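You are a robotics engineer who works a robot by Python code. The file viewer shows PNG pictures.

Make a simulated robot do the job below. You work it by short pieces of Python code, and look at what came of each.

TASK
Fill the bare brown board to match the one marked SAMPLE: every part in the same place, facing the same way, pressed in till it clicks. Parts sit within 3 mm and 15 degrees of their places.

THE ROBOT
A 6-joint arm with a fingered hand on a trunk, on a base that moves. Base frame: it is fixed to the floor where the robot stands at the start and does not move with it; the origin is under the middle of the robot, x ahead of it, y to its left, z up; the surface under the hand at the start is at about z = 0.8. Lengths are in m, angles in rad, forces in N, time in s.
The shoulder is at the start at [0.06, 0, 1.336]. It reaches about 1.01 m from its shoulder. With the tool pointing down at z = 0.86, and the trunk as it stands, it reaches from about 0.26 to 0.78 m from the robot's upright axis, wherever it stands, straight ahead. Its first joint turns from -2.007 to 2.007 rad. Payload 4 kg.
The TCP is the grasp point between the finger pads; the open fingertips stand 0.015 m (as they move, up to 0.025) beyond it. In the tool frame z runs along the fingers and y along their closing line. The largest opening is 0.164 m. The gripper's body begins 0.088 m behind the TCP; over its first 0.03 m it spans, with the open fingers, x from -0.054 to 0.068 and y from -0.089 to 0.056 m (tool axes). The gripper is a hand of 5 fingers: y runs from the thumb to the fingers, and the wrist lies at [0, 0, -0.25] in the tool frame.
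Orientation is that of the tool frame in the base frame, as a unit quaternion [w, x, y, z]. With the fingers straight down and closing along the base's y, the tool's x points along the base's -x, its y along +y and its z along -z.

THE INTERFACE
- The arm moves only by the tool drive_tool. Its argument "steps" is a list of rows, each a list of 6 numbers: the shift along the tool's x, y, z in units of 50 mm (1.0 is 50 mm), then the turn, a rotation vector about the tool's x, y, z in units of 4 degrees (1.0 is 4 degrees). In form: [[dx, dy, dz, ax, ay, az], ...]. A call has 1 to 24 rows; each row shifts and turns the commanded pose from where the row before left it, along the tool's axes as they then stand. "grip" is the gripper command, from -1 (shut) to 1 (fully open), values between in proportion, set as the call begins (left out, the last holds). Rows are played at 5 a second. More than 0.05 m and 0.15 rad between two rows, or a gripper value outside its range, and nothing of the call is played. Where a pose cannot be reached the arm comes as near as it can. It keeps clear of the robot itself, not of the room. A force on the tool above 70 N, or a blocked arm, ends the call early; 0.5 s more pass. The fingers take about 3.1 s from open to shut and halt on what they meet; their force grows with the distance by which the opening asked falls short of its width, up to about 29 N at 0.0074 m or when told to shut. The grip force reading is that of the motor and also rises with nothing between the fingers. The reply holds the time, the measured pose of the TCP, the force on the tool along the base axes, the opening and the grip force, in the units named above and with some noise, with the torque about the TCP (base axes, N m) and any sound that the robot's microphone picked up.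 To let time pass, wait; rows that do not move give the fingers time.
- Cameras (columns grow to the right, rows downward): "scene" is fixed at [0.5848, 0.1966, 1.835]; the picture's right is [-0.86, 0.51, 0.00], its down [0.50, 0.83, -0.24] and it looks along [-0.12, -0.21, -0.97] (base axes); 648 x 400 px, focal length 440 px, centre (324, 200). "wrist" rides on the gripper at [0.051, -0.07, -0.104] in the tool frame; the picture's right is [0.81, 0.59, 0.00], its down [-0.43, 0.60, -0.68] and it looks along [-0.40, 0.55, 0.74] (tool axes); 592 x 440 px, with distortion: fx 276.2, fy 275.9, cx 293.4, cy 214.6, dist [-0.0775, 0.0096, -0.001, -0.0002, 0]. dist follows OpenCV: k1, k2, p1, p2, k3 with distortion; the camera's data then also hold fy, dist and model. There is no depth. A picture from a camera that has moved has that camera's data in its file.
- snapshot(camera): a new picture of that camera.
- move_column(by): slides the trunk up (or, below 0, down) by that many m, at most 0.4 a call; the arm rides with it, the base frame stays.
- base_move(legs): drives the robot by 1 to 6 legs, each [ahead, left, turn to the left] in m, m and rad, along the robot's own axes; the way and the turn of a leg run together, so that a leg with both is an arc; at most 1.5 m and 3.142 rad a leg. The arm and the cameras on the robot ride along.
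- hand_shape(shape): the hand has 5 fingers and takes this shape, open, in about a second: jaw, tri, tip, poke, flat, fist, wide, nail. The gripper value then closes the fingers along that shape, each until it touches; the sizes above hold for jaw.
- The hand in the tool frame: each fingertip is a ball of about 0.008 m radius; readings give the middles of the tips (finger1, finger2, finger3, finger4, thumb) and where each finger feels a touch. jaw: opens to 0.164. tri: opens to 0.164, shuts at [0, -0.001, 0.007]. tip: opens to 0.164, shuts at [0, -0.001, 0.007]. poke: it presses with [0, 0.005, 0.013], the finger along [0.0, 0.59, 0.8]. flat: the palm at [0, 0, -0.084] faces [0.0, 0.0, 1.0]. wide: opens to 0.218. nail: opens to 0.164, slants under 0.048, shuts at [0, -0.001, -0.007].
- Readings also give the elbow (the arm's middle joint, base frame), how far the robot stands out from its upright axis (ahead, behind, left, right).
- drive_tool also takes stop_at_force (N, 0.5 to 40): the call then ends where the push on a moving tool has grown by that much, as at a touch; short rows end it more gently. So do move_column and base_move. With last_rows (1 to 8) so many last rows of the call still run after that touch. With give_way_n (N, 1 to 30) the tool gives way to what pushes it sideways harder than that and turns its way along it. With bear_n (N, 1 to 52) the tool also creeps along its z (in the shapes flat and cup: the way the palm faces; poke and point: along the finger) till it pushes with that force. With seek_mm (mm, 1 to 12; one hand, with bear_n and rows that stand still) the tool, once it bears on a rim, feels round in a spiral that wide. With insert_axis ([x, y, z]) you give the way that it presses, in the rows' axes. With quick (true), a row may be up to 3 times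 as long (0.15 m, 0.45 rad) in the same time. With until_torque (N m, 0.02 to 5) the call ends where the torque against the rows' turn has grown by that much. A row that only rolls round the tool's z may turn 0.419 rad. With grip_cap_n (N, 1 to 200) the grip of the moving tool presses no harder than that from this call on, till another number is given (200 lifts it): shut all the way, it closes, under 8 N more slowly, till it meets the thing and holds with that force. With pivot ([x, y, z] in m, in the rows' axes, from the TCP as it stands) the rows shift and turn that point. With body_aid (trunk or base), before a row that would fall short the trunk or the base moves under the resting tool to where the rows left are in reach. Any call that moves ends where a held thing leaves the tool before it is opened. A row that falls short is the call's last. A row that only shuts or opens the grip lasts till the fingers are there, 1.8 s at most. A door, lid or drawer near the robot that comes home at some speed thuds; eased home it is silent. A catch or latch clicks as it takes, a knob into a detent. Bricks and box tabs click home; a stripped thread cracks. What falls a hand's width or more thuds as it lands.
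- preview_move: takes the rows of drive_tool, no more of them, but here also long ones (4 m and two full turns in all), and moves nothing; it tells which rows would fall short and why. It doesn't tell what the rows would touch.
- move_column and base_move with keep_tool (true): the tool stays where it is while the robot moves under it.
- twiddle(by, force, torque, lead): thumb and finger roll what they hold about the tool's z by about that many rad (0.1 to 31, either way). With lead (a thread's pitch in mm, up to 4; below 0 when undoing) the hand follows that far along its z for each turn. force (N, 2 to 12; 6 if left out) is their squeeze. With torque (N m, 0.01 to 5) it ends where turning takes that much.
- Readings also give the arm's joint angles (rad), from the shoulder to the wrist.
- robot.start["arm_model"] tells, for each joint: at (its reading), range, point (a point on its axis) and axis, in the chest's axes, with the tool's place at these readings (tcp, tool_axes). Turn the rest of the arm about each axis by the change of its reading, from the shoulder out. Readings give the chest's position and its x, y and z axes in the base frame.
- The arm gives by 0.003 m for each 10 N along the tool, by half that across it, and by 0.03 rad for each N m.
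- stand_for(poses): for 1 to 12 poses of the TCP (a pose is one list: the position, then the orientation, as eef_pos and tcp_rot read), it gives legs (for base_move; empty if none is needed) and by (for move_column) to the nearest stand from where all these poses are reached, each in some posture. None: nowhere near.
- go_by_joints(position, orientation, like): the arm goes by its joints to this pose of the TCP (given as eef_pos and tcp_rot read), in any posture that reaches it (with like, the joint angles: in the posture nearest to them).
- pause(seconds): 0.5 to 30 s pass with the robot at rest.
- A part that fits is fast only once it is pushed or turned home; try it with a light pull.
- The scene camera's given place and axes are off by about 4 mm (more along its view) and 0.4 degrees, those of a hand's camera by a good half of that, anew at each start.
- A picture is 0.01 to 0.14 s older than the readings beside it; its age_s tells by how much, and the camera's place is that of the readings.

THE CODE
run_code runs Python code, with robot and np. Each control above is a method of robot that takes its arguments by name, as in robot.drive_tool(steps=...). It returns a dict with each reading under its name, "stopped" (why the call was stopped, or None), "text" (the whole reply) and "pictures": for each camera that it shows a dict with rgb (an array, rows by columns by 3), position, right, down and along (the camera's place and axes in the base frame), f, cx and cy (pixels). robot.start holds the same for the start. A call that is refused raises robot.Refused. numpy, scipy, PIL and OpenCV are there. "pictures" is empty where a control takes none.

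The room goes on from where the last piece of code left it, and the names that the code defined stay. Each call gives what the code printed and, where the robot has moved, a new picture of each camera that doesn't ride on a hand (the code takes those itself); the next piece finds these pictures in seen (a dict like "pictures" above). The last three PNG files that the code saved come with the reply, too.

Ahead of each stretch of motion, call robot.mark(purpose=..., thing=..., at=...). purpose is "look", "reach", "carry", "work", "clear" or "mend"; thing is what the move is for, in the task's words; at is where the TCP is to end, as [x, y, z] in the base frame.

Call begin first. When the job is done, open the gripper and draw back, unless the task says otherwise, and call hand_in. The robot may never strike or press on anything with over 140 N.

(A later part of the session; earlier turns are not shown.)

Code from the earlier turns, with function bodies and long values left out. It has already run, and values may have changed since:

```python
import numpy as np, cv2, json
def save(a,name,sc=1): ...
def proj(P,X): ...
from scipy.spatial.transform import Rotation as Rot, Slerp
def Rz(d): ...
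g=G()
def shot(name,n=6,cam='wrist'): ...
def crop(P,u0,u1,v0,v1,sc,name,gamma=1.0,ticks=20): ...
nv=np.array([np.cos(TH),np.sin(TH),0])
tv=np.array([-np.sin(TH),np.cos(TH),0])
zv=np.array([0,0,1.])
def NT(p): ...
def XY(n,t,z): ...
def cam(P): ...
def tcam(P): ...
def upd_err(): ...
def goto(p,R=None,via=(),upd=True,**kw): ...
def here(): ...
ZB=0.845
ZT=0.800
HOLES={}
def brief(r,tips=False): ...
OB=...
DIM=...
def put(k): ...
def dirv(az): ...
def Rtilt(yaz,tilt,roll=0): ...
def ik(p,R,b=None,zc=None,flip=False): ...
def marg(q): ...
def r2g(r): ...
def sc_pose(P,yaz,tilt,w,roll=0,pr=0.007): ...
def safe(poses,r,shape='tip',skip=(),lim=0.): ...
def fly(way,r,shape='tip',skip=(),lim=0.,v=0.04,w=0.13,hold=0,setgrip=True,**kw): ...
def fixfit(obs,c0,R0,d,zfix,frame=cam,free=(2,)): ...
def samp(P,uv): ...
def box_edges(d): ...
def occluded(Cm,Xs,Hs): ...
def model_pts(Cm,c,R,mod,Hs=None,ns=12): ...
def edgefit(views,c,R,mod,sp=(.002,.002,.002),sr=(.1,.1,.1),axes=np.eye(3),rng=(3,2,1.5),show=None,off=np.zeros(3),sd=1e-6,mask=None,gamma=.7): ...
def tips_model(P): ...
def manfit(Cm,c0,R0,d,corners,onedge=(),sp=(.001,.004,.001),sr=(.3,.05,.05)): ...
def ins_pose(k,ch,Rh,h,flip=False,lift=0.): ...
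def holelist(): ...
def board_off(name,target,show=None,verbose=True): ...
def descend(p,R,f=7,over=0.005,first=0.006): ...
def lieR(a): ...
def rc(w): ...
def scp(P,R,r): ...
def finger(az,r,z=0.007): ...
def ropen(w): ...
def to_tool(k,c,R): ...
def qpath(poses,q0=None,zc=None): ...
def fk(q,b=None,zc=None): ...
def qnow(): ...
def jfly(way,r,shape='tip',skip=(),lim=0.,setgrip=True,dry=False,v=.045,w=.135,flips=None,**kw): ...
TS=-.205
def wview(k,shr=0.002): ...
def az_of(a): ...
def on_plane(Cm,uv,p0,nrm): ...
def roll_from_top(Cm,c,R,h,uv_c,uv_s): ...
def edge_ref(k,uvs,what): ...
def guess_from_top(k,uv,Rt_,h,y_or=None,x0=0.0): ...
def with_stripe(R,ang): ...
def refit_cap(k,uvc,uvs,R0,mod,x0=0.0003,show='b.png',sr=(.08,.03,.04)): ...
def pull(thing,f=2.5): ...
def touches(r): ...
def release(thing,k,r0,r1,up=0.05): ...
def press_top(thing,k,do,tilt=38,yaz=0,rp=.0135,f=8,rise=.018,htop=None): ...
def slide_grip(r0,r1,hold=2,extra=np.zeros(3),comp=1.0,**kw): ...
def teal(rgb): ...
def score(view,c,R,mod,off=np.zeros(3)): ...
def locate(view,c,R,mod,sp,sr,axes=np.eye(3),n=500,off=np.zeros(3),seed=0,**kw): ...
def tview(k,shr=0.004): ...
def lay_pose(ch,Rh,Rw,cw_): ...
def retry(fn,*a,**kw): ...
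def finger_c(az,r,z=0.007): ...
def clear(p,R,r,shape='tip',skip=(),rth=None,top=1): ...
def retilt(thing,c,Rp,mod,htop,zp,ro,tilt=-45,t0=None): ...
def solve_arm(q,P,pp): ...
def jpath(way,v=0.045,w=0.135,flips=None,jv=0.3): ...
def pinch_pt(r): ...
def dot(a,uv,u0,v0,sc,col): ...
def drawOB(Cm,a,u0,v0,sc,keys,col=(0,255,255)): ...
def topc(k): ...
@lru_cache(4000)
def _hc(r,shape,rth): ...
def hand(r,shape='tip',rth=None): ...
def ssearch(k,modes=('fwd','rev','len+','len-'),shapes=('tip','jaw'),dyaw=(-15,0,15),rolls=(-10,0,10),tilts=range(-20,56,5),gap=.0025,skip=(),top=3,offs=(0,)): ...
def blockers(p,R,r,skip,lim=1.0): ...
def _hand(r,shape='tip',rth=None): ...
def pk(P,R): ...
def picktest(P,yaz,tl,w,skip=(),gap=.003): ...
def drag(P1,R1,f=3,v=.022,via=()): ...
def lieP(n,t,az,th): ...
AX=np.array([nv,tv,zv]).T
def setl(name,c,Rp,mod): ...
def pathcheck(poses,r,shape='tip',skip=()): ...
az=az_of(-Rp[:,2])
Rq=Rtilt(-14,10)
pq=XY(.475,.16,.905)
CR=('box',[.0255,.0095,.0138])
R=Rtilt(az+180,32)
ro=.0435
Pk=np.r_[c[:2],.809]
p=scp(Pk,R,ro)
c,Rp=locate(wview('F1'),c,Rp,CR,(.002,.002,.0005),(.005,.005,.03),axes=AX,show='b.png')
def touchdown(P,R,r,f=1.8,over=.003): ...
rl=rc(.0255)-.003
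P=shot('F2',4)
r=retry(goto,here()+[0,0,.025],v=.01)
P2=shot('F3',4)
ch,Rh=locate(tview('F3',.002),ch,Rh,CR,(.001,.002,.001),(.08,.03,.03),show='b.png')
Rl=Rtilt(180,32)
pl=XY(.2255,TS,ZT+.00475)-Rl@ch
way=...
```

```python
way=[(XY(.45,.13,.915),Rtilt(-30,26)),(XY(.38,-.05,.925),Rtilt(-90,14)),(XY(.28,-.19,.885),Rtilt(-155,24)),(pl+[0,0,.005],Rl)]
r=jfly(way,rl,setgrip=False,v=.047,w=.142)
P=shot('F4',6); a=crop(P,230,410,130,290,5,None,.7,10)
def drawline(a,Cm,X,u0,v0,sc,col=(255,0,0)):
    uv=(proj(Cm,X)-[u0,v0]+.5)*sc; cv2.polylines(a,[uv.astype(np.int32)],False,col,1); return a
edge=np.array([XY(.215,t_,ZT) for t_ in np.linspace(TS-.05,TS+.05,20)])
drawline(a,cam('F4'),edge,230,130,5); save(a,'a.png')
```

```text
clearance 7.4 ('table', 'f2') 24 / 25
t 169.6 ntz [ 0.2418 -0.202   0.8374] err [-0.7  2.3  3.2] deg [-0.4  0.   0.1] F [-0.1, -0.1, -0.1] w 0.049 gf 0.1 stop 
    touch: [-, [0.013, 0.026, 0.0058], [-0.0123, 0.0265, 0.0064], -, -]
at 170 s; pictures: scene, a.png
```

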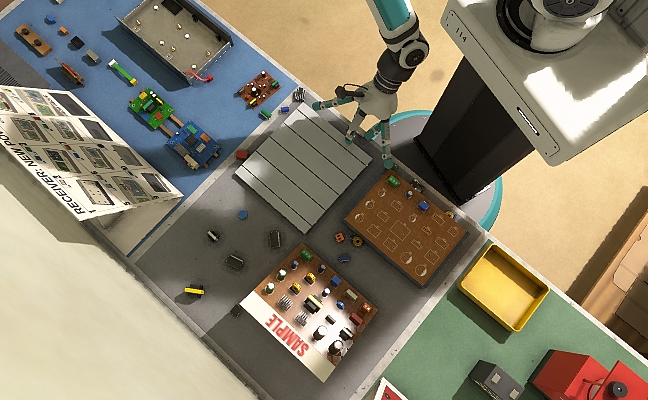

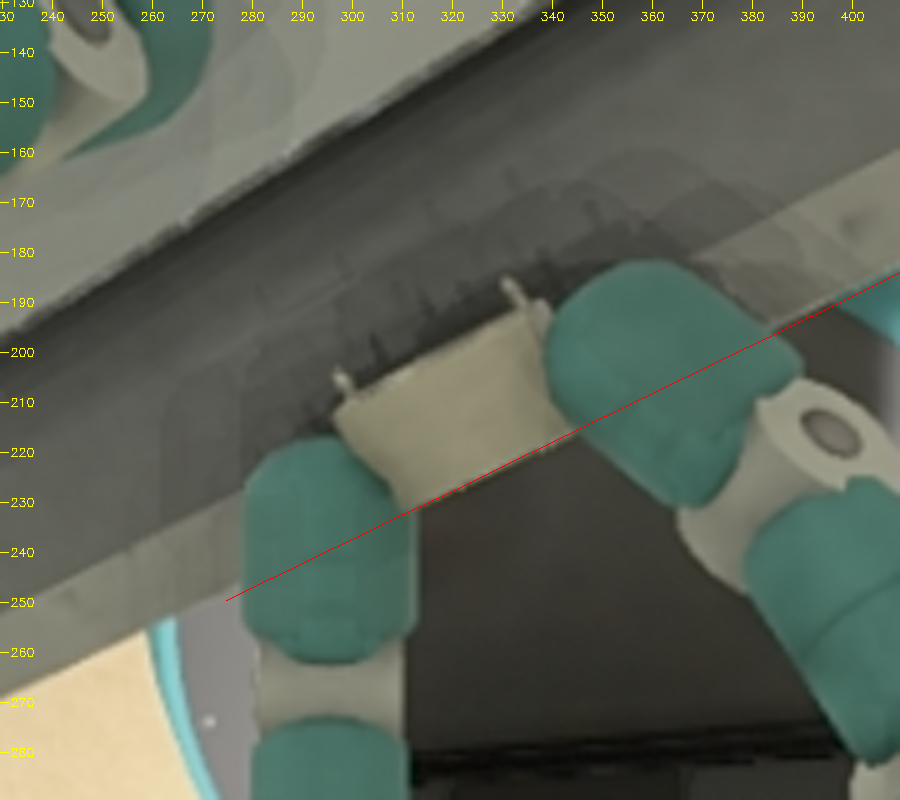

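```python
def letgo(thing,r0,w,r1,up=.0005,h1=3,h2=2):
    robot.mark(purpose='clear',thing=thing,at=list(here()-g.R[:,1]*.809*(r1-r0)))
    ra=rc(w)+.0015; Da=.809*(ra-r0)*1.25; D=.809*(r1-r0)
    r=slide_grip(r0,ra,hold=h1,comp=1.25,extra=np.array([0,0,up]))
    r=slide_grip(ra,r1,hold=h2,comp=max((D-Da)/(.809*(r1-ra)),.05))
    f=np.array(r['fingertips']); print('x of f2,f3',(f[1:3,0]*1e3).round(1),'free' if not touches(r) else 'TOUCH'); return r
r=touchdown(XY(.2255,TS,.8085)+(pinch_pt(rl)-here()-g.R@ch)*[1,1,0],Rl,rl,f=1.5)
r=letgo('cream film capacitor',rl,.0255,.0435,up=.001)
P=shot('F5',6); a=crop(P,260,440,150,290,5,None,.7,10); drawline(a,cam('F5'),edge,260,150,5); save(a,'a.png')
c,Rp=lieP(.2255,TS,0,.0095)
c,Rp=locate(wview('F5'),c,Rp,CR,(.003,.003,.0005),(.005,.005,.06),axes=AX,show='b.png'); print(NT(c),az_of(-Rp[:,2]))
```

```text
t 171.2 ntz [ 0.2416 -0.2037  0.8286] err [ 0.3 -1.7 -8.8] deg [-0.3  0.1  0.1] F [0.7, 0.3, 0.6] w 0.0483 gf 0.1 stop stopped in row 6: the force on the tool changed by as much a
    touch: [-, [0.0128, 0.026, 0.0067], [-0.0135, 0.026, 0.0063], -, -]
pinch pt [ 0.2232 -0.2037  0.8088]
t 172.7 ntz [ 0.245  -0.2052  0.8329] err [ 0.  -1.6  0.9] deg [-0.3  0.1  0.1] F [-0.1, 0.3, -0.5] w 0.0586 gf 0.0 stop 
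    mean force: [0.03, 0.1, -0.11]
t 173.8 ntz [ 0.2499 -0.2057  0.8343] err [ 1.2 -1.8 -0.1] deg [-0.3  0.1  0.1] F [0.2, 0.1, 0.0] w 0.0709 gf 0.0 stop 
    mean force: [0.41, 0.07, -0.18]
x of f2,f3 [ 24.8 -25.5] free
coarse [ 1.1 -1.5  0.5] [-0.1  0.  -2.2] 28.0
fit d [-0.   0.  -0.6] rot [-0.   0.  -0.2] sd [0.1 0.2 0.5] [0.3 0.3 0.3] n 90 rms 0.31 dims [25.5  9.5 13.8]
[ 0.2266 -0.2065  0.8047] -2.386587118000596
at 174 s; pictures: scene, a.png, b.png
```

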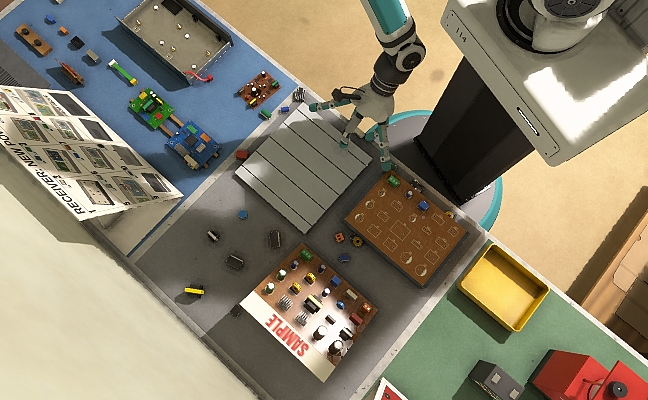

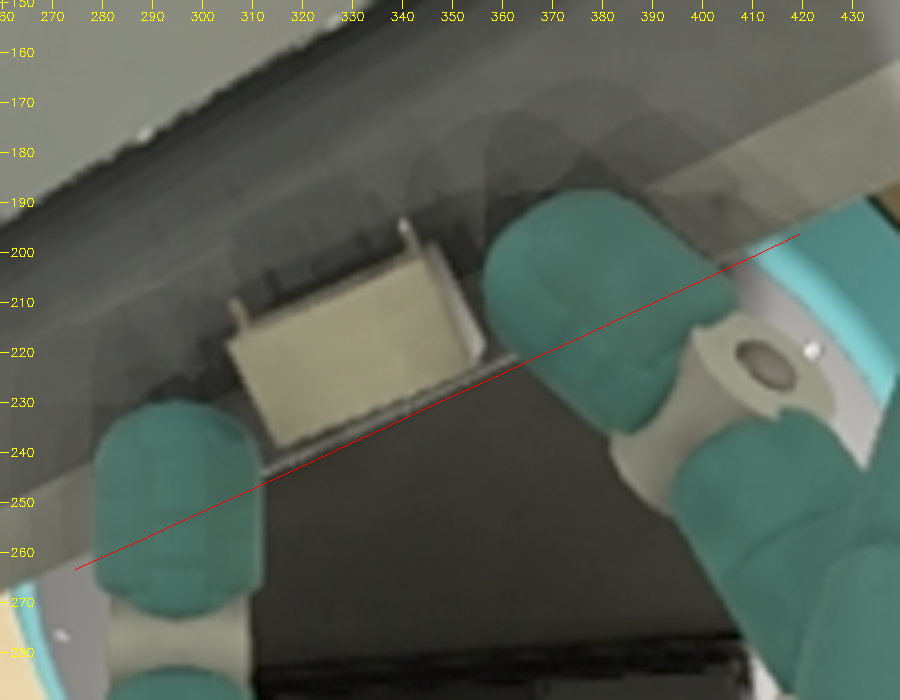

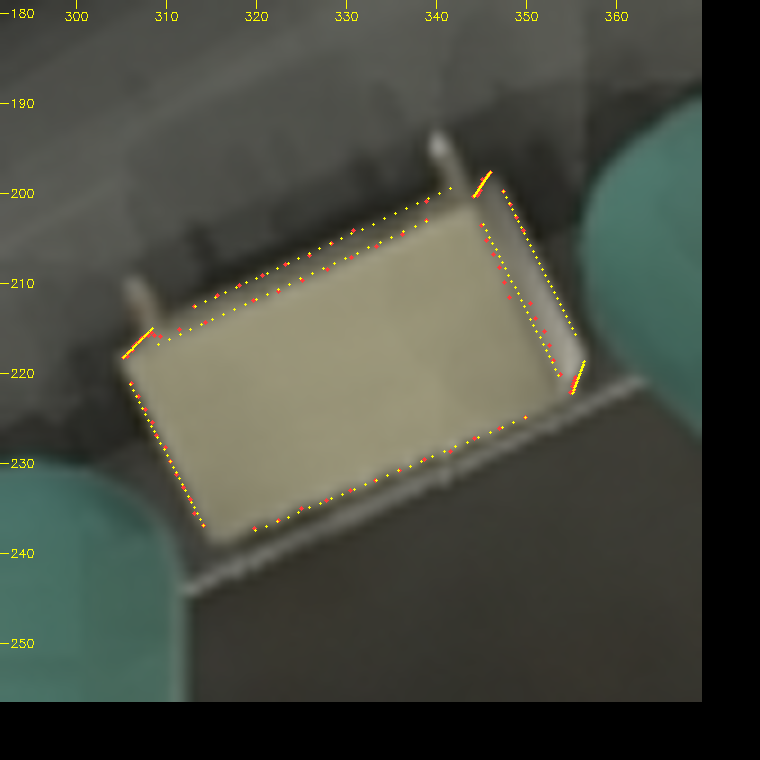

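```python
def edge_pose(c,Rp,mod,htop,zp,ro,tilt):
    az=az_of(-Rp[:,2]); Pk=np.r_[(c+Rp[:,2]*(mod[1][2]/2-htop))[:2],zp]; R=Rtilt(az,tilt); return Pk,R,scp(Pk,R,ro)
setl('cream',c,Rp,CR); ro=.0435
Pk,R,p=edge_pose(c,Rp,CR,.0025,.8115,ro,-55)
def rollway(p,R):
    Rm=lambda tl,a:Rtilt(0,tl)@Rz(a)
    s=np.sign(Rot.from_matrix(Rtilt(0,-32).T@Rtilt(-90,0)).as_rotvec()[2])
    return [(here()+[0,0,.022],g.R),(XY(.228,TS,.862),Rm(-36,s*140)),(XY(.212,TS,.856),Rm(-42,s*90)),(XY(.198,TS,.84),Rm(-48,s*40)),(p+XY(-.003,0,.024),R),(p,R)]
way=rollway(p,R); print([ik(a,b).round(2) for a,b in way]); print(qnow().round(2))
robot.mark(purpose='reach',thing='cream film capacitor',at=list(p))
ps=jfly(way,ro,dry=True,w=.142)
```

```text
[array([ 0.85,  1.14,  0.  ,  2.46, -0.72, -0.84,  2.57]), array([ 1.04,  1.16,  0.  ,  2.47, -0.86, -0.86,  1.8 ]), array([ 1.23,  1.24,  0.  ,  2.42, -1.05, -0.88,  0.87]), array([ 1.41,  1.35,  0.  ,  2.32, -1.25, -0.88, -0.01]), array([ 1.55,  1.51,  0.  ,  2.18, -1.42, -0.93, -0.67]), array([ 1.53,  1.57,  0.  ,  2.11, -1.4 , -0.94, -0.67])]
[ 0.85  1.21  0.    2.4  -0.7  -0.85  2.55]
clearance 3.0 ('lcream', 'f2') 24 / 25
every row is in reach
fingertips at the last pose, as now bent (base frame): [[0.189, -0.037, 0.778], [0.266, -0.107, 0.828], [0.279, -0.155, 0.828], [0.25, -0.254, 0.78], [0.23, -0.143, 0.763]] 25
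at 174 s; pictures: scene
```

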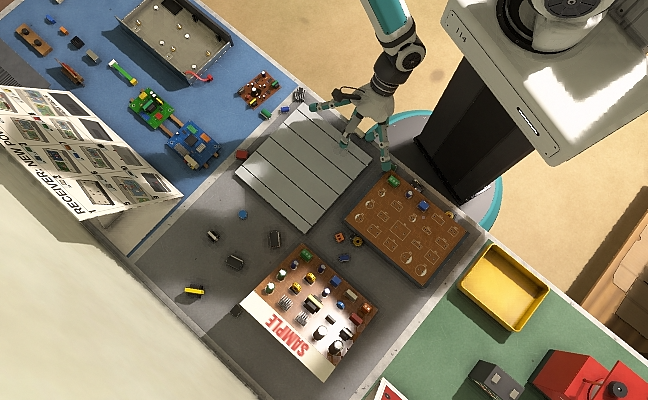

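```python
way=way[:-2]+[(p+XY(-.003,0,.024),R),(p+[0,0,.004],R)]
r=jfly(way,ro,setgrip=False,w=.148,v=.047)
P=shot('F6',6)
c,Rp=locate(wview('F6'),c,Rp,CR,(.002,.002,.0015),(.005,.005,.03),axes=AX,show='b.png'); print(NT(c),az_of(-Rp[:,2]),NT(pinch_pt(ro)))
a=crop(P,260,440,150,290,5,None,.7,10); drawline(a,cam('F6'),edge,260,150,5); save(a,'a.png')
```

```text
clearance 4.2 ('lcream', 'f3') 23 / 24
t 179.0 ntz [ 0.1957 -0.2075  0.7915] err [ 0.2 -2.3  0.8] deg [-0.3 -0.2  0.2] F [0.3, -0.9, -0.3] w 0.0709 gf 0.0 stop 
coarse [1.1 0.5 0. ] [-0.1 -0.2  1.3] 25.5
fit d [-1.2  0.7 -0.1] rot [ 0.3 -0.1 -1.6] sd [0.8 0.3 0.1] [0.4 0.3 0.9] n 50 rms 0.39 dims [25.5  9.5 13.8]
[ 0.2264 -0.2053  0.8045] -2.7370434446116247 [ 0.2216 -0.2086  0.8163]
at 179 s; pictures: scene, b.png, a.png
```

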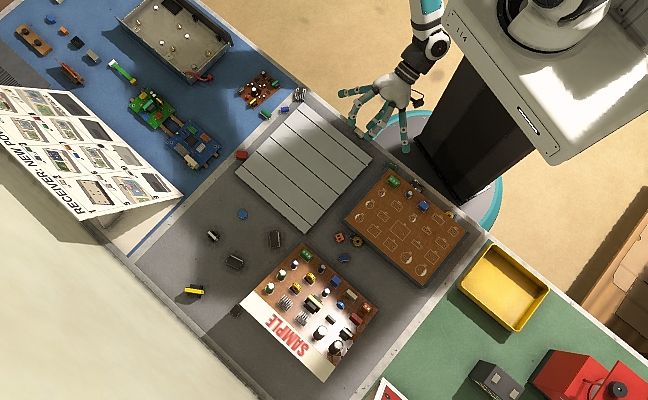

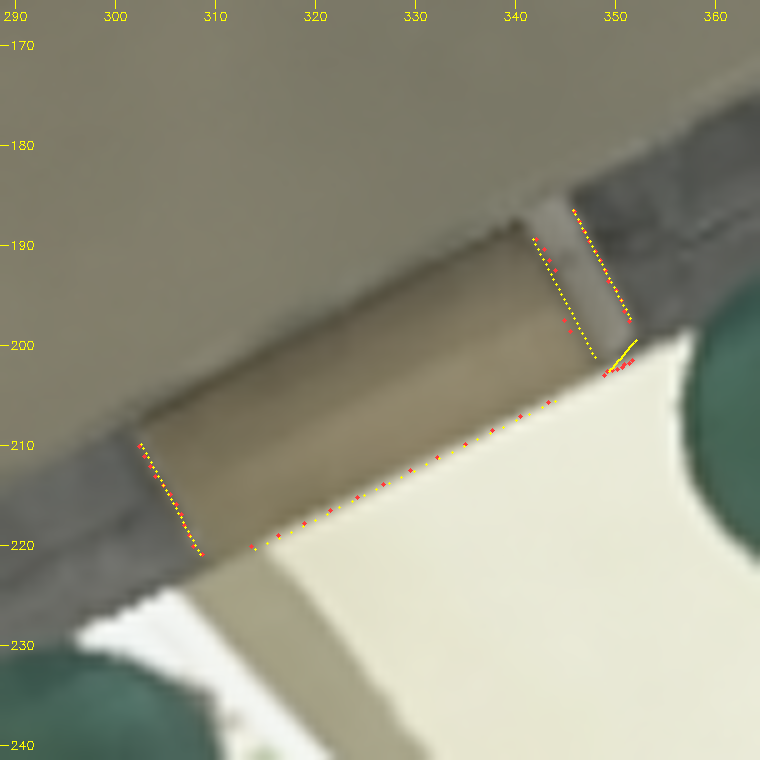

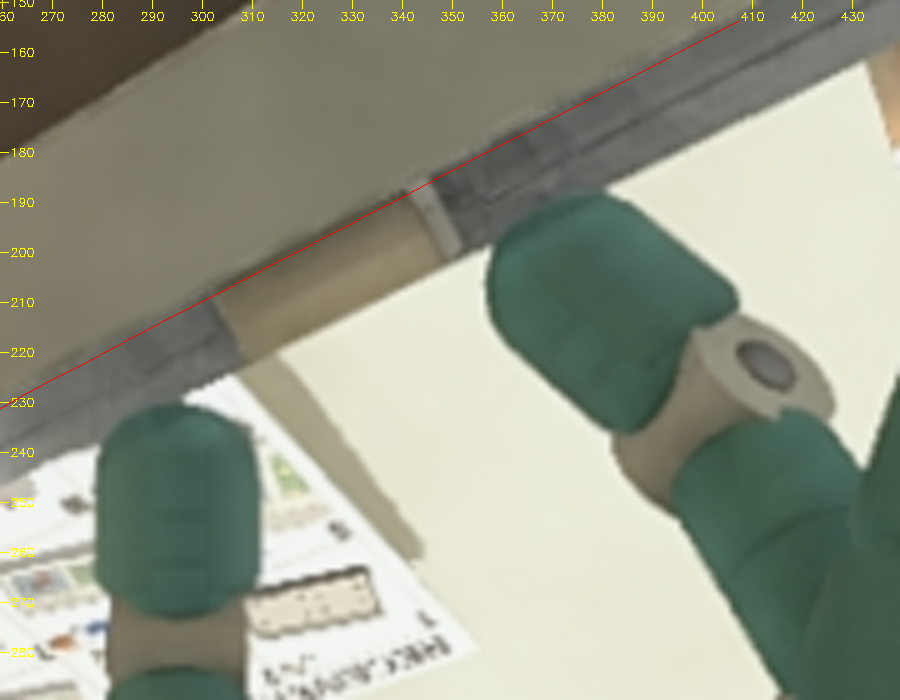

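```python
Pk,R,p=edge_pose(c,Rp,CR,.003,.808,ro,-55)
r=goto(p+[0,0,.004],R,v=.004)
r=touchdown(Pk,R,ro,f=1.5)
r=slide_grip(ro,rl,hold=2,extra=np.array([0,0,.0003]))
P=shot('F7',4)
robot.mark(purpose='carry',thing='cream film capacitor',at=list(XY(HOLES['F17'][0],HOLES['F17'][1],.87)))
r=retry(goto,here()+XY(-.002,0,.028),v=.01)
P2=shot('F8',6); save(np.hstack([crop(P,260,400,150,270,5,None,.7,10),crop(P2,260,400,150,270,5,None,.7,10)]),'a.png'); print(r['fingertips'])
```

```text
t 179.8 ntz [ 0.1966 -0.2031  0.7864] err [-0.3  0.7 -0.8] deg [-0.2 -0.2 -0.1] F [-0.8, 0.2, -0.6] w 0.0709 gf 0.1 stop 
t 181.2 ntz [ 0.1968 -0.2035  0.7834] err [ 0.3 -0.3 -3. ] deg [-0.2 -0.1  0.1] F [0.6, -0.3, 0.7] w 0.0715 gf 0.0 stop stopped in row 4: the force on the tool changed by as much a
pinch pt [ 0.2227 -0.2047  0.8082]
t 182.9 ntz [ 0.201  -0.204   0.7908] err [-0.9 -0.6 -0.3] deg [-0.3 -0.4 -0.1] F [1.5, -0.2, 2.7] w 0.0501 gf 0.0 stop 
    mean force: [-0.25, -0.26, 0.82]
    touch: [-, [0.0143, 0.0267, 0.0064], [-0.0188, 0.0236, 0.0133], -, -]
t 184.7 ntz [ 0.2005 -0.2021  0.8175] err [-0.   1.8 -1.6] deg [-0.3 -0.1 -0.1] F [0.2, -0.1, -0.2] w 0.0473 gf 0.2 stop 
    touch: [-, [0.0133, 0.0258, 0.0076], [-0.0129, 0.0263, 0.0086], -, -]
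[[0.1131, -0.0372, -0.0103], [0.0196, 0.0267, 0.0071], [-0.0194, 0.0259, 0.0072], [-0.1113, -0.0362, -0.0104], [-0.0005, -0.0313, 0.0073]]
at 185 s; pictures: scene, a.png
```

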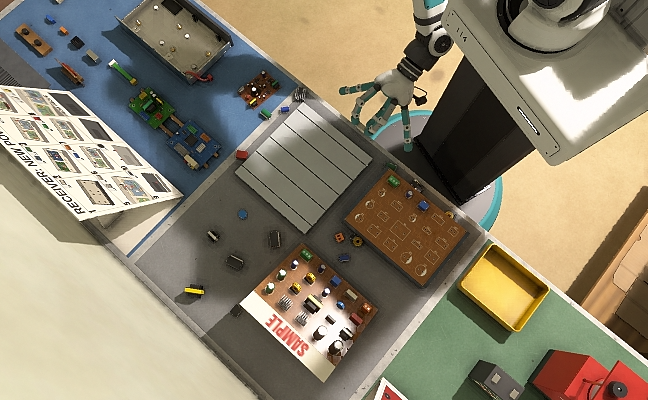

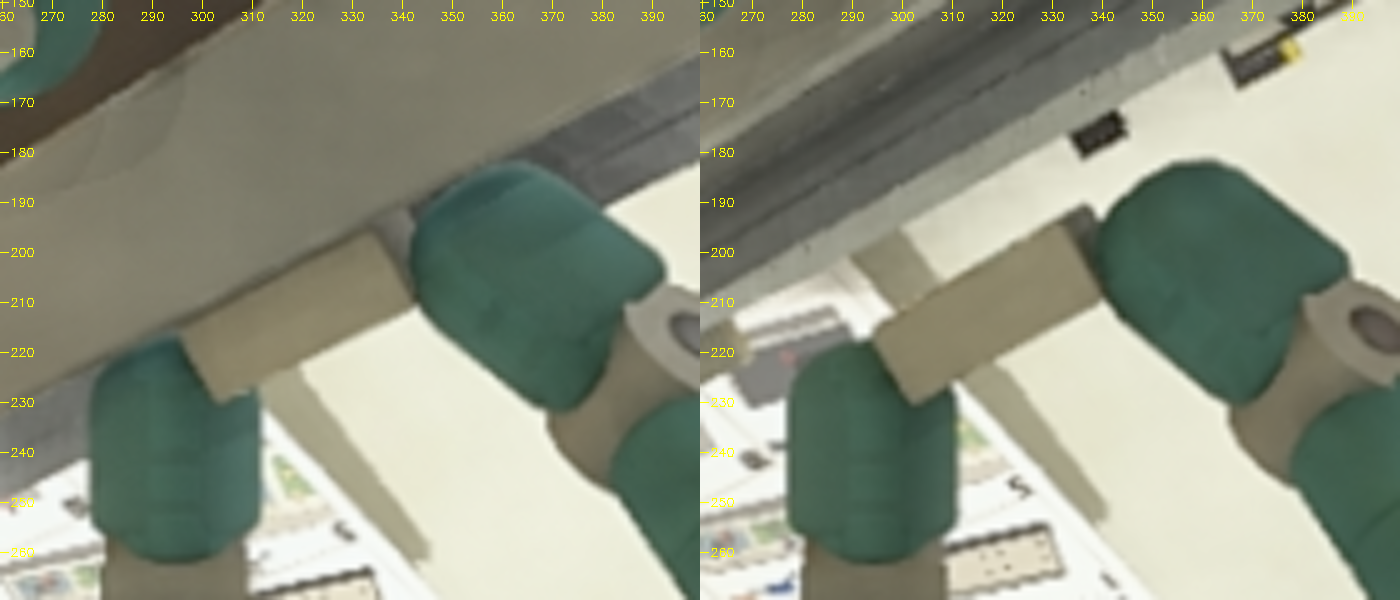

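```python
del OB['lcream']
ch,Rh=to_tool('F7',c,Rp); print(ch,Rh.round(2))
ch,Rh=locate(tview('F8',.002),ch,Rh,CR,(.0008,.002,.002),(.2,.04,.04),show='b.png'); print(ch,Rh.round(3))
def ins(k,ch,Rh,h,yaz):
    o=[ins_pose(k,ch,Rh,h,f) for f in(False,True)]
    p,R=max(o,key=lambda x:x[1][:,1]@dirv(yaz)); print('ins yaz',round(az_of(R[:,1]),1),'tilt',round(np.degrees(np.arcsin(-R[2,1])),1),'roll',round(np.degrees(np.arcsin(R[2,0])),1),'pinch h',round(((p+R@[0,.809*g.rf,.007])[2]-ZB)*1e3,1)); return p,R
g.rf=.0303
p,R=ins('F17',ch,Rh,.0138,0); print(clear(p,R,g.rf,top=3),ik(p,R))
```

```text
[-0.0002  0.0258  0.0132] [[-1.   -0.01  0.  ]
 [-0.01  0.82 -0.57]
 [ 0.   -0.57 -0.82]]
coarse [-0.2 -0.7 -1.5] [-1.9 -0.9 -0.6] 27.8
fit d [ 0.5 -1.1 -1.3] rot [ 0.3  1.2 -3.5] sd [0.5 0.7 0.9] [1.2 1.1 0.9] n 61 rms 0.28 dims [25.5  9.5 13.8]
[-0.      0.024   0.0104] [[-0.998  0.048 -0.044]
 [ 0.065  0.802 -0.594]
 [ 0.007 -0.596 -0.803]]
ins yaz -4.6 tilt 36.5 roll -2.5 pinch h 9.3
[(1.6, 'holder', 'f2'), (3.5, 'bK18', 'f3'), (31.7, 'bin', 'f1')] [-0.5743  1.0542  0.      2.0149  0.23    0.7087  0.102 ]
at 185 s; pictures: b.png
```

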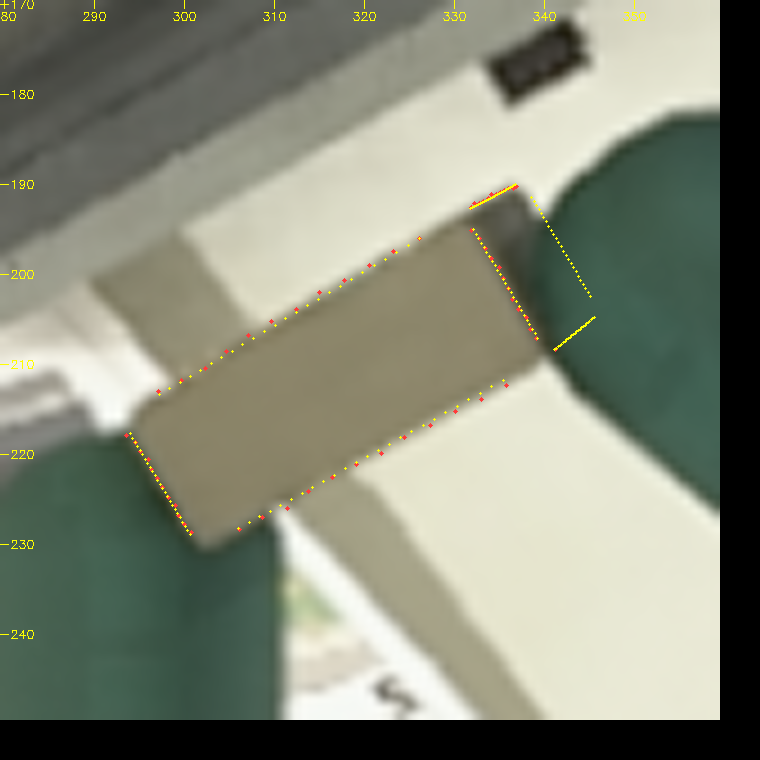

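```python
def carry_in(thing,k,p,R,rf,hover=.012,via=None,up=.034):
    robot.mark(purpose='carry',thing=thing,at=list(p))
    via=via or [(XY(.255,-.11,.917),Rtilt(0,8))]
    way=list(via)+[(p+[0,0,up],R),(p+[0,0,hover],R)]
    r=jfly(way,rf,w=.145,v=.047)
    if r['stopped'] and 'held thing' in r['stopped']: print('STOPPED EARLY')
    return r
r=carry_in('cream film capacitor','F17',p-R@[0,-.0015,0]*-1,R,g.rf)
P=shot('F9',6); do=board_off('F9','F17')
ch2,Rh2=locate(tview('F9',.002),ch+[0,-.0017,0],Rh,CR,(.0006,.0015,.0015),(.12,.04,.04),show='b.png'); print(ch2,Rh2.round(3))
save(crop(P,230,410,130,290,5,None,.7,10),'a.png'); print(r['fingertips'])
```

```text
clearance 9.3 ('bK18', 'f3') 16 / 17
t 189.7 ntz [0.27   0.0743 0.887 ] err [ 0.1 -1.7 -0.4] deg [-0.3 -0.2 -0.1] F [-0.2, -0.5, 0.5] w 0.0437 gf 0.0 stop 
    touch: [-, [0.0131, 0.0251, 0.0066], [-0.0129, 0.0252, 0.0066], -, -]
code46:15: RuntimeWarning: invalid value encountered in divide
  w=ok/(np.array([x[4] for x in out])+.02)**2; off=(o*w[:,None]).sum(0)/w.sum()
board offset mm [nan nan] [('D7', -1, [0.2, 2.5]), ('C15', 1, [0.8, -2.1])]
coarse [-0.1  0.5  0.1] [ 1.1 -0.2  0.3] 28.1
fit d [0.2 0.2 0.4] rot [3.5 0.4 0.4] sd [0.4 0.7 0.8] [3.8 1.  1. ] n 37 rms 0.32 dims [25.5  9.5 13.8]
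[0.0001 0.023  0.011 ] [[-0.998  0.037 -0.04 ]
 [ 0.053  0.847 -0.53 ]
 [ 0.014 -0.531 -0.847]]
[[0.1131, -0.0372, -0.0103], [0.0193, 0.0247, 0.0068], [-0.0189, 0.0244, 0.008], [-0.1126, -0.037, -0.0103], [0.0002, -0.0298, 0.0065]]
at 190 s; pictures: scene, b.png, a.png
```

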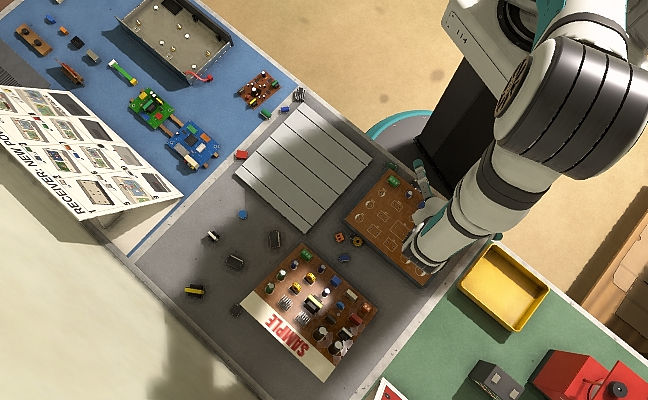

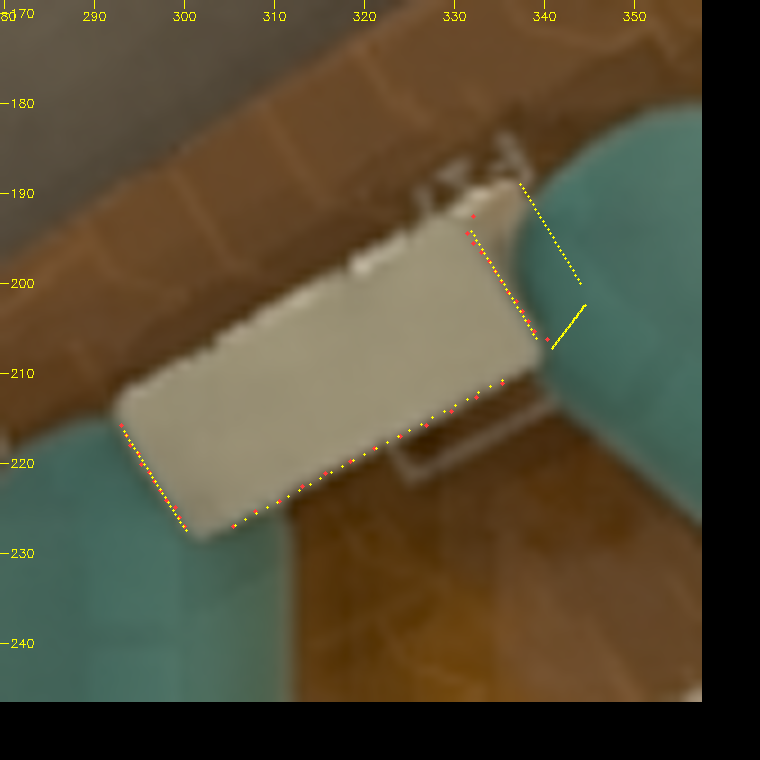

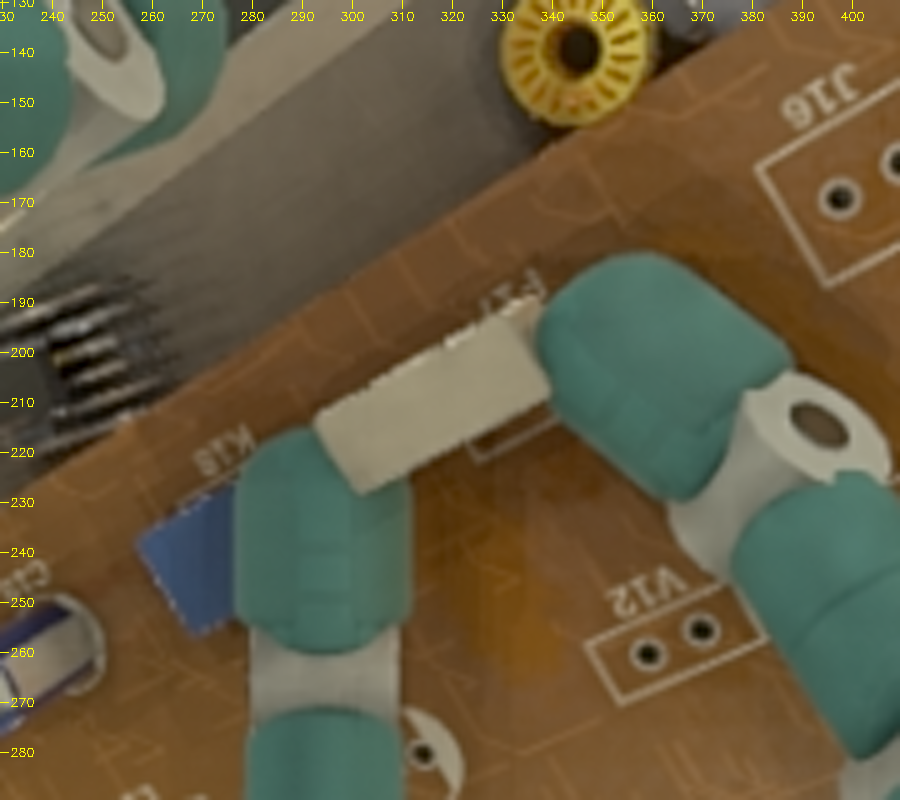

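```python
def board_off(name,target,verbose=True):
    Cm,Hs=wview(name,.005); res=.0001; hw=60; yy,xx=np.mgrid[-hw:hw+1,-hw:hw+1]*res; out=[]
    ty,tx=np.mgrid[-20:21,-20:21]*res; rr=np.hypot(tx,ty); tm=(np.where(rr<.0011,-1.,np.where(rr<.0019,1.,0))).astype(np.float32); tm=cv2.GaussianBlur(tm,(0,0),2.5)
    ii,jj=np.mgrid[-40:41,-40:41]; pri=np.hypot(ii-8,jj-16)<=28
    for k,s,Xh in holelist():
        if 'b'+k in OB: continue
        uv=proj(Cm,Xh)
        if not(8<uv[0]<584 and 8<uv[1]<345) or (Xh-Cm['position'])@Cm['along']<0: continue
        pa=samp(Cm,proj(Cm,Xh+yy[...,None]*nv+xx[...,None]*tv))[...,1:].sum(-1).astype(np.float32)
        m=cv2.matchTemplate(pa,tm,cv2.TM_CCOEFF_NORMED)*pri; i,j=np.unravel_index(m.argmax(),m.shape)
        if m.max()>.62 and pa[i:i+41,j:j+41].std()>12: out.append((k,s,np.array([i-40,j-40])*res,m.max(),np.hypot(*(NT(Xh)[:2]-HOLES[target][:2]))))
    o=np.array([x[2] for x in out]); dd=np.linalg.norm(o[:,None]-o[None],axis=2); ok=dd[(dd<.0011).sum(1).argmax()]<.0013
    w=ok/(np.array([x[4] for x in out])+.02)**2; off=(o*w[:,None]).sum(0)/w.sum()
    if verbose: print('board offset mm',(off*1e3).round(2),[(x[0],x[1],(x[2]*1e3).round(1).tolist()) for x in sorted(out,key=lambda x:x[4])[:9]])
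    return XY(off[0],off[1],0)
do=board_off('F9','F17')
for k_ in('K1','K2','K4','K5'): board_off(k_,'F17')
Cw=cam('F9'); print('F17 outline corner',NT(on_plane(Cw,(325,221.7),np.array([0,0,ZB]),zv)-do)-[*HOLES['F17'][:2],0])
Cw=cam('K5'); d5=board_off('K5','F17',False); print([ (NT(on_plane(Cw,uv,np.array([0,0,ZB]),zv)-d5)-[*HOLES['F17'][:2],0]).round(4) for uv in[(346,265.5),(365,257)]])
Cm=tcam('F9')
corn=[((1,-1,1),(292.0,212.5)),((1,1,1),(301.3,228.6)),((-1,1,1),(340.3,208.7)),((-1,-1,1),(330.8,192.3)),((-1,-1,-1),(336.6,188.7))]
ch3,Rh3=manfit(Cm,ch2*[0,1,1],Rh,CR[1],corn,sp=(.0006,.003,.003),sr=(.1,.05,.05)); print(ch3,Rh3.round(3))
for a_,b_ in((ch2,Rh2),(ch3,Rh3)): print('pins',((a_-b_[:,2]*.0109)*1e3).round(1), NT(ins('F17',a_,b_,.0138,0)[0]))
```

```text
board offset mm [0.83 3.51] [('V12', 1, [0.9, 3.7]), ('V12', -1, [0.9, 3.5]), ('J16', -1, [1.0, 4.0]), ('J16', 1, [1.1, 3.6]), ('C11', -1, [0.8, 3.1]), ('D7', -1, [0.2, 3.0]), ('T8', 1, [0.5, 3.4]), ('L14', 1, [0.8, 3.3]), ('T8', -1, [0.5, 3.3])]
board offset mm [1.38 1.51] [('F17', 1, [1.2, 3.3]), ('F17', -1, [1.2, 1.4]), ('J16', -1, [1.3, 2.5]), ('C11', -1, [1.4, 1.3]), ('C13', -1, [1.7, 1.2]), ('D7', 1, [1.4, 1.5]), ('D7', -1, [1.5, 1.2]), ('T8', 1, [2.0, 1.3]), ('T8', -1, [1.9, 1.1])]
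board offset mm [0.13 2.01] [('F17', 1, [0.2, 3.6]), ('F17', -1, [0.3, 1.9]), ('J16', -1, [0.2, 2.5]), ('C11', -1, [-0.1, 1.3]), ('C13', -1, [0.1, 2.5]), ('D7', 1, [-0.6, 1.8]), ('D7', -1, [-0.4, 1.7]), ('T8', 1, [-0.1, 2.3]), ('T8', -1, [0.0, 2.3])]
board offset mm [-0.29  1.42] [('F17', 1, [-0.3, 3.2]), ('F17', -1, [-0.3, 1.4]), ('C11', -1, [-0.2, 1.1]), ('C13', -1, [-0.3, 1.7]), ('D7', 1, [-0.5, 1.4]), ('D7', -1, [-0.7, 1.1]), ('T8', 1, [-0.2, 1.5]), ('L14', 1, [-0.3, 1.6]), ('T8', -1, [-0.2, 1.5])]
board offset mm [-0.29  1.41] [('F17', 1, [-0.3, 3.2]), ('F17', -1, [-0.3, 1.4]), ('C11', -1, [-0.2, 1.1]), ('C13', -1, [-0.3, 1.7]), ('D7', 1, [-0.5, 1.4]), ('D7', -1, [-0.7, 1.1]), ('T8', 1, [-0.2, 1.5]), ('L14', 1, [-0.3, 1.6]), ('T8', -1, [-0.2, 1.4])]
F17 outline corner [ 0.006  -0.0137  0.845 ]
[array([ 0.0063, -0.0132,  0.845 ]), array([-0.0065, -0.0134,  0.845 ])]
res [ 0.8  2.3 -1.8 -0.9 -0.8 -0.9  0.9  0.2  1.1 -0.8 -0.7  0.3  0.4  0.4  0.3  0.8] d [-0.4  1.   1.2] [2.1 1.  2.3]
[-0.0004  0.024   0.0122] [[-0.999  0.005 -0.034]
 [ 0.024  0.824 -0.566]
 [ 0.025 -0.567 -0.824]]
ins yaz -3.6 tilt 32.0 roll -2.3 pinch h 9.5
pins [ 0.6 28.8 20.2] [0.271  0.0755 0.8734]
ins yaz -1.7 tilt 34.5 roll -2.0 pinch h 10.9
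pins [-0.  30.2 21.2] [0.2718 0.0755 0.8756]
at 190 s; pictures: none, as the robot has not moved
```

```python
HOLES['F17']=(.2847,.0751,.0223); HOLES['J16']=(.2848,.1174,.0076)
do=board_off('F9','F17',False)
def avgpose(a,b,w=.5): return a[0]*(1-w)+b[0]*w,Slerp([0,1],Rot.from_matrix([a[1],b[1]]))(w).as_matrix()
ch,Rh=avgpose((ch2,Rh2),(ch3,Rh3),.4)
p,R=ins('F17',ch,Rh,.0138,0); print(clear(p+do-XY(.0008,.0035,0),R,g.rf,top=3))
robot.mark(purpose='work',thing='cream film capacitor',at=list(p+do))
r=descend(p+do,R,f=8)
P=shot('F10',6); save(crop(P,250,390,150,270,6,None,.7,10),'a.png')
```

```text
ins yaz -2.8 tilt 33.0 roll -2.2 pinch h 10.0
[(2.4, 'holder', 'f2'), (5.2, 'bK18', 'f3'), (30.8, 'bin', 'f1')]
t 192.9 ntz [0.2732 0.0809 0.8721] err [  1.    7.2 -14.9] deg [ 1.1 -3.3  1.2] F [0.7, -2.0, 5.7] w 0.0429 gf 0.1 stop stopped in row 12: the force on the tool changed by as much 
    touch: [-, [0.0134, 0.0253, 0.009], [-0.0135, 0.0245, 0.0073], -, -]
    heard: snap
vs seat (n,t,z mm) [ 1.1  1.1 -2.2]
at 193 s; pictures: scene, a.png
```

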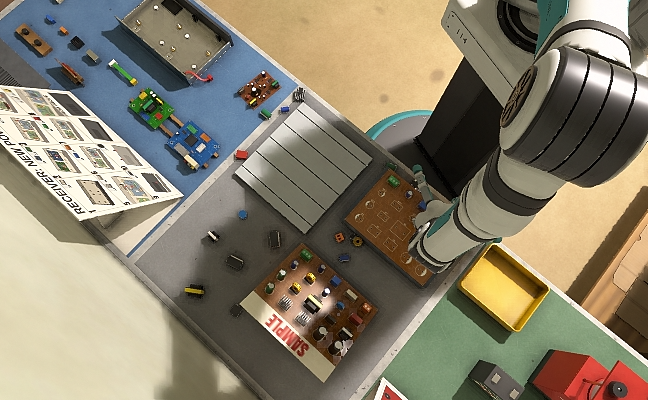

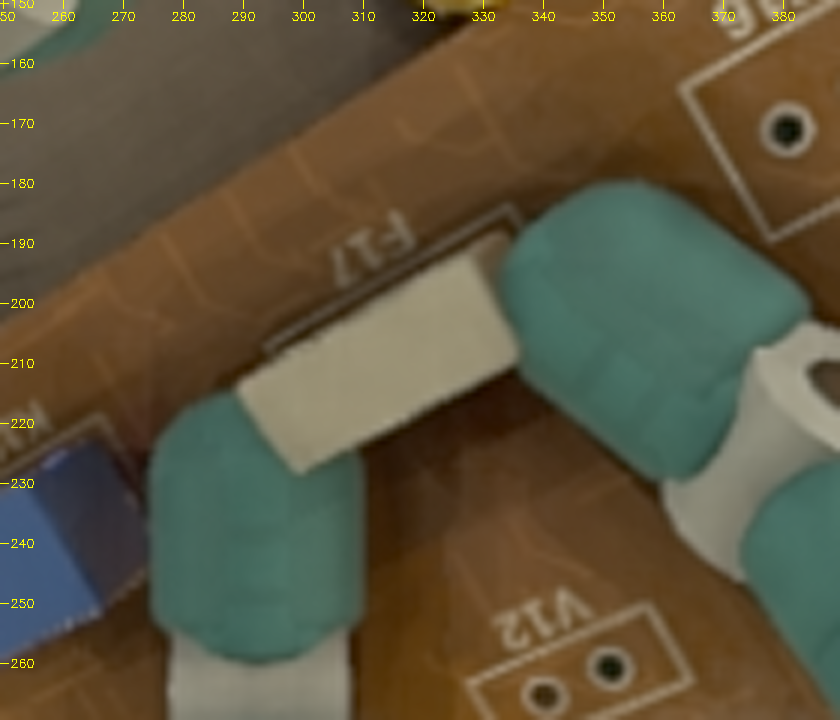

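```python
def letgo2(thing,r0,w,r1,k=None):
    f=max(0,g.last['wrist_force'][2]); robot.mark(purpose='clear',thing=thing,at=list(here()-g.R[:,1]*.809*(r1-r0)))
    rb=rc(w)+.0015; ra=(r0+rb)/2; snd=[]
    r=slide_grip(r0,ra,hold=2,comp=1.35,extra=np.array([0,0,f*.00025])); snd.append(r['text'])
    r=slide_grip(ra,rb,hold=3,comp=1.2,extra=np.array([0,0,f*.00012])); snd.append(r['text'])
    r=slide_grip(rb,r1,hold=2,comp=.3); snd.append(r['text'])
    x=np.abs(np.array(r['fingertips'])[1:3,0])
    if touches(r) or x.mean()<.588*r1-.0012: r=robot.pause(seconds=.6); g.last=r; brief(r); snd.append(r['text']); x=np.abs(np.array(r['fingertips'])[1:3,0])
    print('x',(x*1e3).round(1),'want',round(.588e3*r1,1),'touch' if touches(r) else 'free','POP' if any('pop' in s for s in snd) else 'no pop')
    if k: put(k)
    upd_err(); return r
DIM['F17']=(25.5,9.5,13.8)
r=letgo2('cream film capacitor',g.rf,.0255,.040,'F17')
P=shot('F11',6); save(crop(P,250,410,150,290,6,None,.7,10),'a.png')
```

```text
t 194.0 ntz [0.2687 0.0786 0.8748] err [-0.7 -2.7 -0.7] deg [-0.4  0.  -0.1] F [-0.3, -3.8, 3.2] w 0.0513 gf 0.2 stop 
    mean force: [-0.1, -3.52, 2.73]
    touch: [-, [0.0132, 0.0293, 0.0094], [-0.0142, 0.0285, 0.0064], -, -]
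t 195.3 ntz [0.2671 0.0797 0.8752] err [ 0.  -1.5 -2.7] deg [-0.2 -0.  -0.3] F [0.5, -3.0, -0.5] w 0.0586 gf 0.0 stop 
    mean force: [0.21, -3.4, 0.05]
    touch: [-, [0.0156, 0.0317, 0.0147], [-0.0136, 0.031, 0.0061], -, -]
t 196.4 ntz [0.2671 0.0801 0.8772] err [ 0.5 -1.  -1.1] deg [-0.2 -0.1 -0.1] F [-0.8, -1.9, 2.5] w 0.0639 gf 0.0 stop 
    mean force: [0.03, -0.98, 2.4]
    touch: [-, [0.0198, 0.034, 0.0163], -, -, -]
t 197.0 ntz [0.267  0.0801 0.8772] err [ 0.4 -1.  -1.1] deg [-0.1  0.1 -0.1] F [-1.7, -0.3, 2.5] w 0.0639 gf 0.0 stop 
    mean force: [-0.22, -0.93, 2.92]
    touch: [-, [0.0198, 0.034, 0.0164], -, -, -]
x [23.9 23.9] want 23.5 touch no pop
at 197 s; pictures: scene, a.png
```

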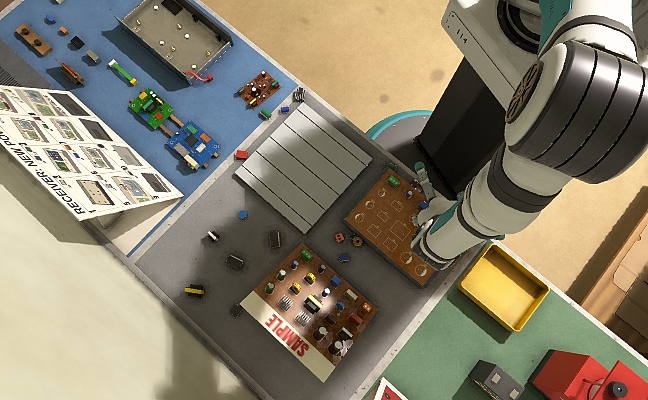

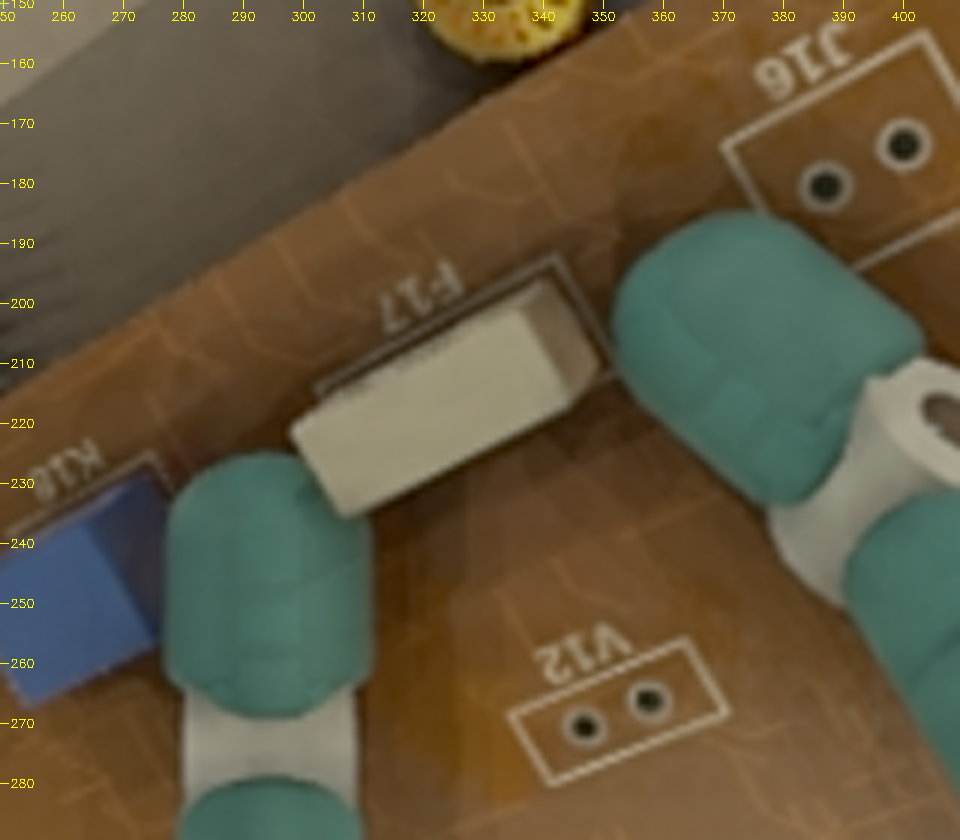

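```python
OR=('box',[.0165,.012,.016])
c,Rp=lieP(.462,-.0703,-24,.012)
c,Rp=locate(wview('P1'),c,Rp,OR,(.0015,.0015,.0005),(.005,.005,.05),axes=AX,show='b.png',sd=.001); print(NT(c),az_of(-Rp[:,2]))
co,Rpo=c,Rp
route=[(.462,-.0703,-24),(.460,-.095,-16),(.445,-.1165,-4),(.40,-.1165,0),(.30,-.1165,0),(.25,-.1165,0),(.236,-.13,0),(.233,-.16,0),(.229,TS,0)]
for tl in(0,8,15):
  for rl in(-20,-12,12,20):
    out=[]
    for n_,t_,yz in route:
        R_=Rz(yz)@Rtilt(0,tl,rl); p_=pk(XY(n_,t_,.8215),R_); q=ik(p_,R_); out.append((clear(p_,R_,0,'poke',skip=('lorange','table')),round(marg(q),2),q[4:6].round(2)))
    print(tl,rl,min(o[0] for o in out),min(o[1] for o in out),[tuple(o[2].tolist()) for o in out][::2])
```

```text
coarse [ 0.7 -0.7  0.2] [-0.  -0.  -1.6] 25.4
fit d [-0.6  0.7 -0.1] rot [-0.1 -0.1 -0.2] sd [0.2 0.3 0.5] [0.3 0.3 0.6] n 98 rms 0.31 dims [16.8 11.8 15.4]
[ 0.4621 -0.0704  0.8061] -25.70209635016013
0 -20 (-15.2, 'holder', 'f1') 0.12 [(-0.71, 0.48), (-1.26, 0.37), (0.91, -0.45), (0.66, -0.59), (0.53, -0.65)]
0 -12 (-15.6, 'bJ20', 'f1') 0.11 [(-0.63, 0.33), (-1.14, 0.23), (0.63, -0.36), (0.41, -0.52), (0.36, -0.5)]
0 12 (-2.9, 'holder', 'f4') 0.2 [(1.27, 0.22), (0.8, 0.28), (-1.23, -0.19), (-0.81, -0.22), (1.55, 0.13)]
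0 20 (-3.5, 'holder', 'f4') 0.28 [(1.45, 0.35), (0.89, 0.43), (1.33, 0.29), (1.52, 0.25), (0.82, 0.27)]
8 -20 (-14.6, 'holder', 'f2') 0.19 [(-0.45, 0.61), (-0.83, 0.47), (1.41, -0.36), (0.99, -0.43), (0.86, -0.5)]
8 -12 (-17.3, 'bJ20', 'f1') 0.18 [(-0.31, 0.48), (-0.61, 0.38), (1.31, -0.23), (0.78, -0.34), (0.78, -0.36)]
8 12 (0.9, 'bJ20', 'f1') 0.27 [(0.7, 0.36), (0.41, 0.44), (0.8, 0.18), (1.4, 0.1), (0.31, 0.15)]
8 20 (-0.2, 'holder', 'f4') 0.34 [(0.97, 0.44), (0.57, 0.55), (0.77, 0.32), (0.86, 0.24), (0.38, 0.32)]
15 -20 (-19.7, 'holder', 'f2') 0.26 [(-0.31, 0.74), (-0.62, 0.61), (-1.23, 0.38), (1.44, -0.37), (1.26, -0.44)]
15 -12 (-14.6, 'holder', 'f2') 0.25 [(-0.17, 0.64), (-0.42, 0.54), (-1.08, 0.27), (1.4, -0.26), (1.34, -0.31)]
15 12 (-3.4, 'holder', 'f2') 0.34 [(0.51, 0.53), (0.25, 0.6), (0.3, 0.3), (0.26, 0.18), (-0.07, 0.27)]
15 20 (0.6, 'holder', 'f2') 0.4 [(0.73, 0.58), (0.41, 0.68), (0.45, 0.42), (0.42, 0.32), (0.14, 0.42)]
at 197 s; pictures: b.png
```

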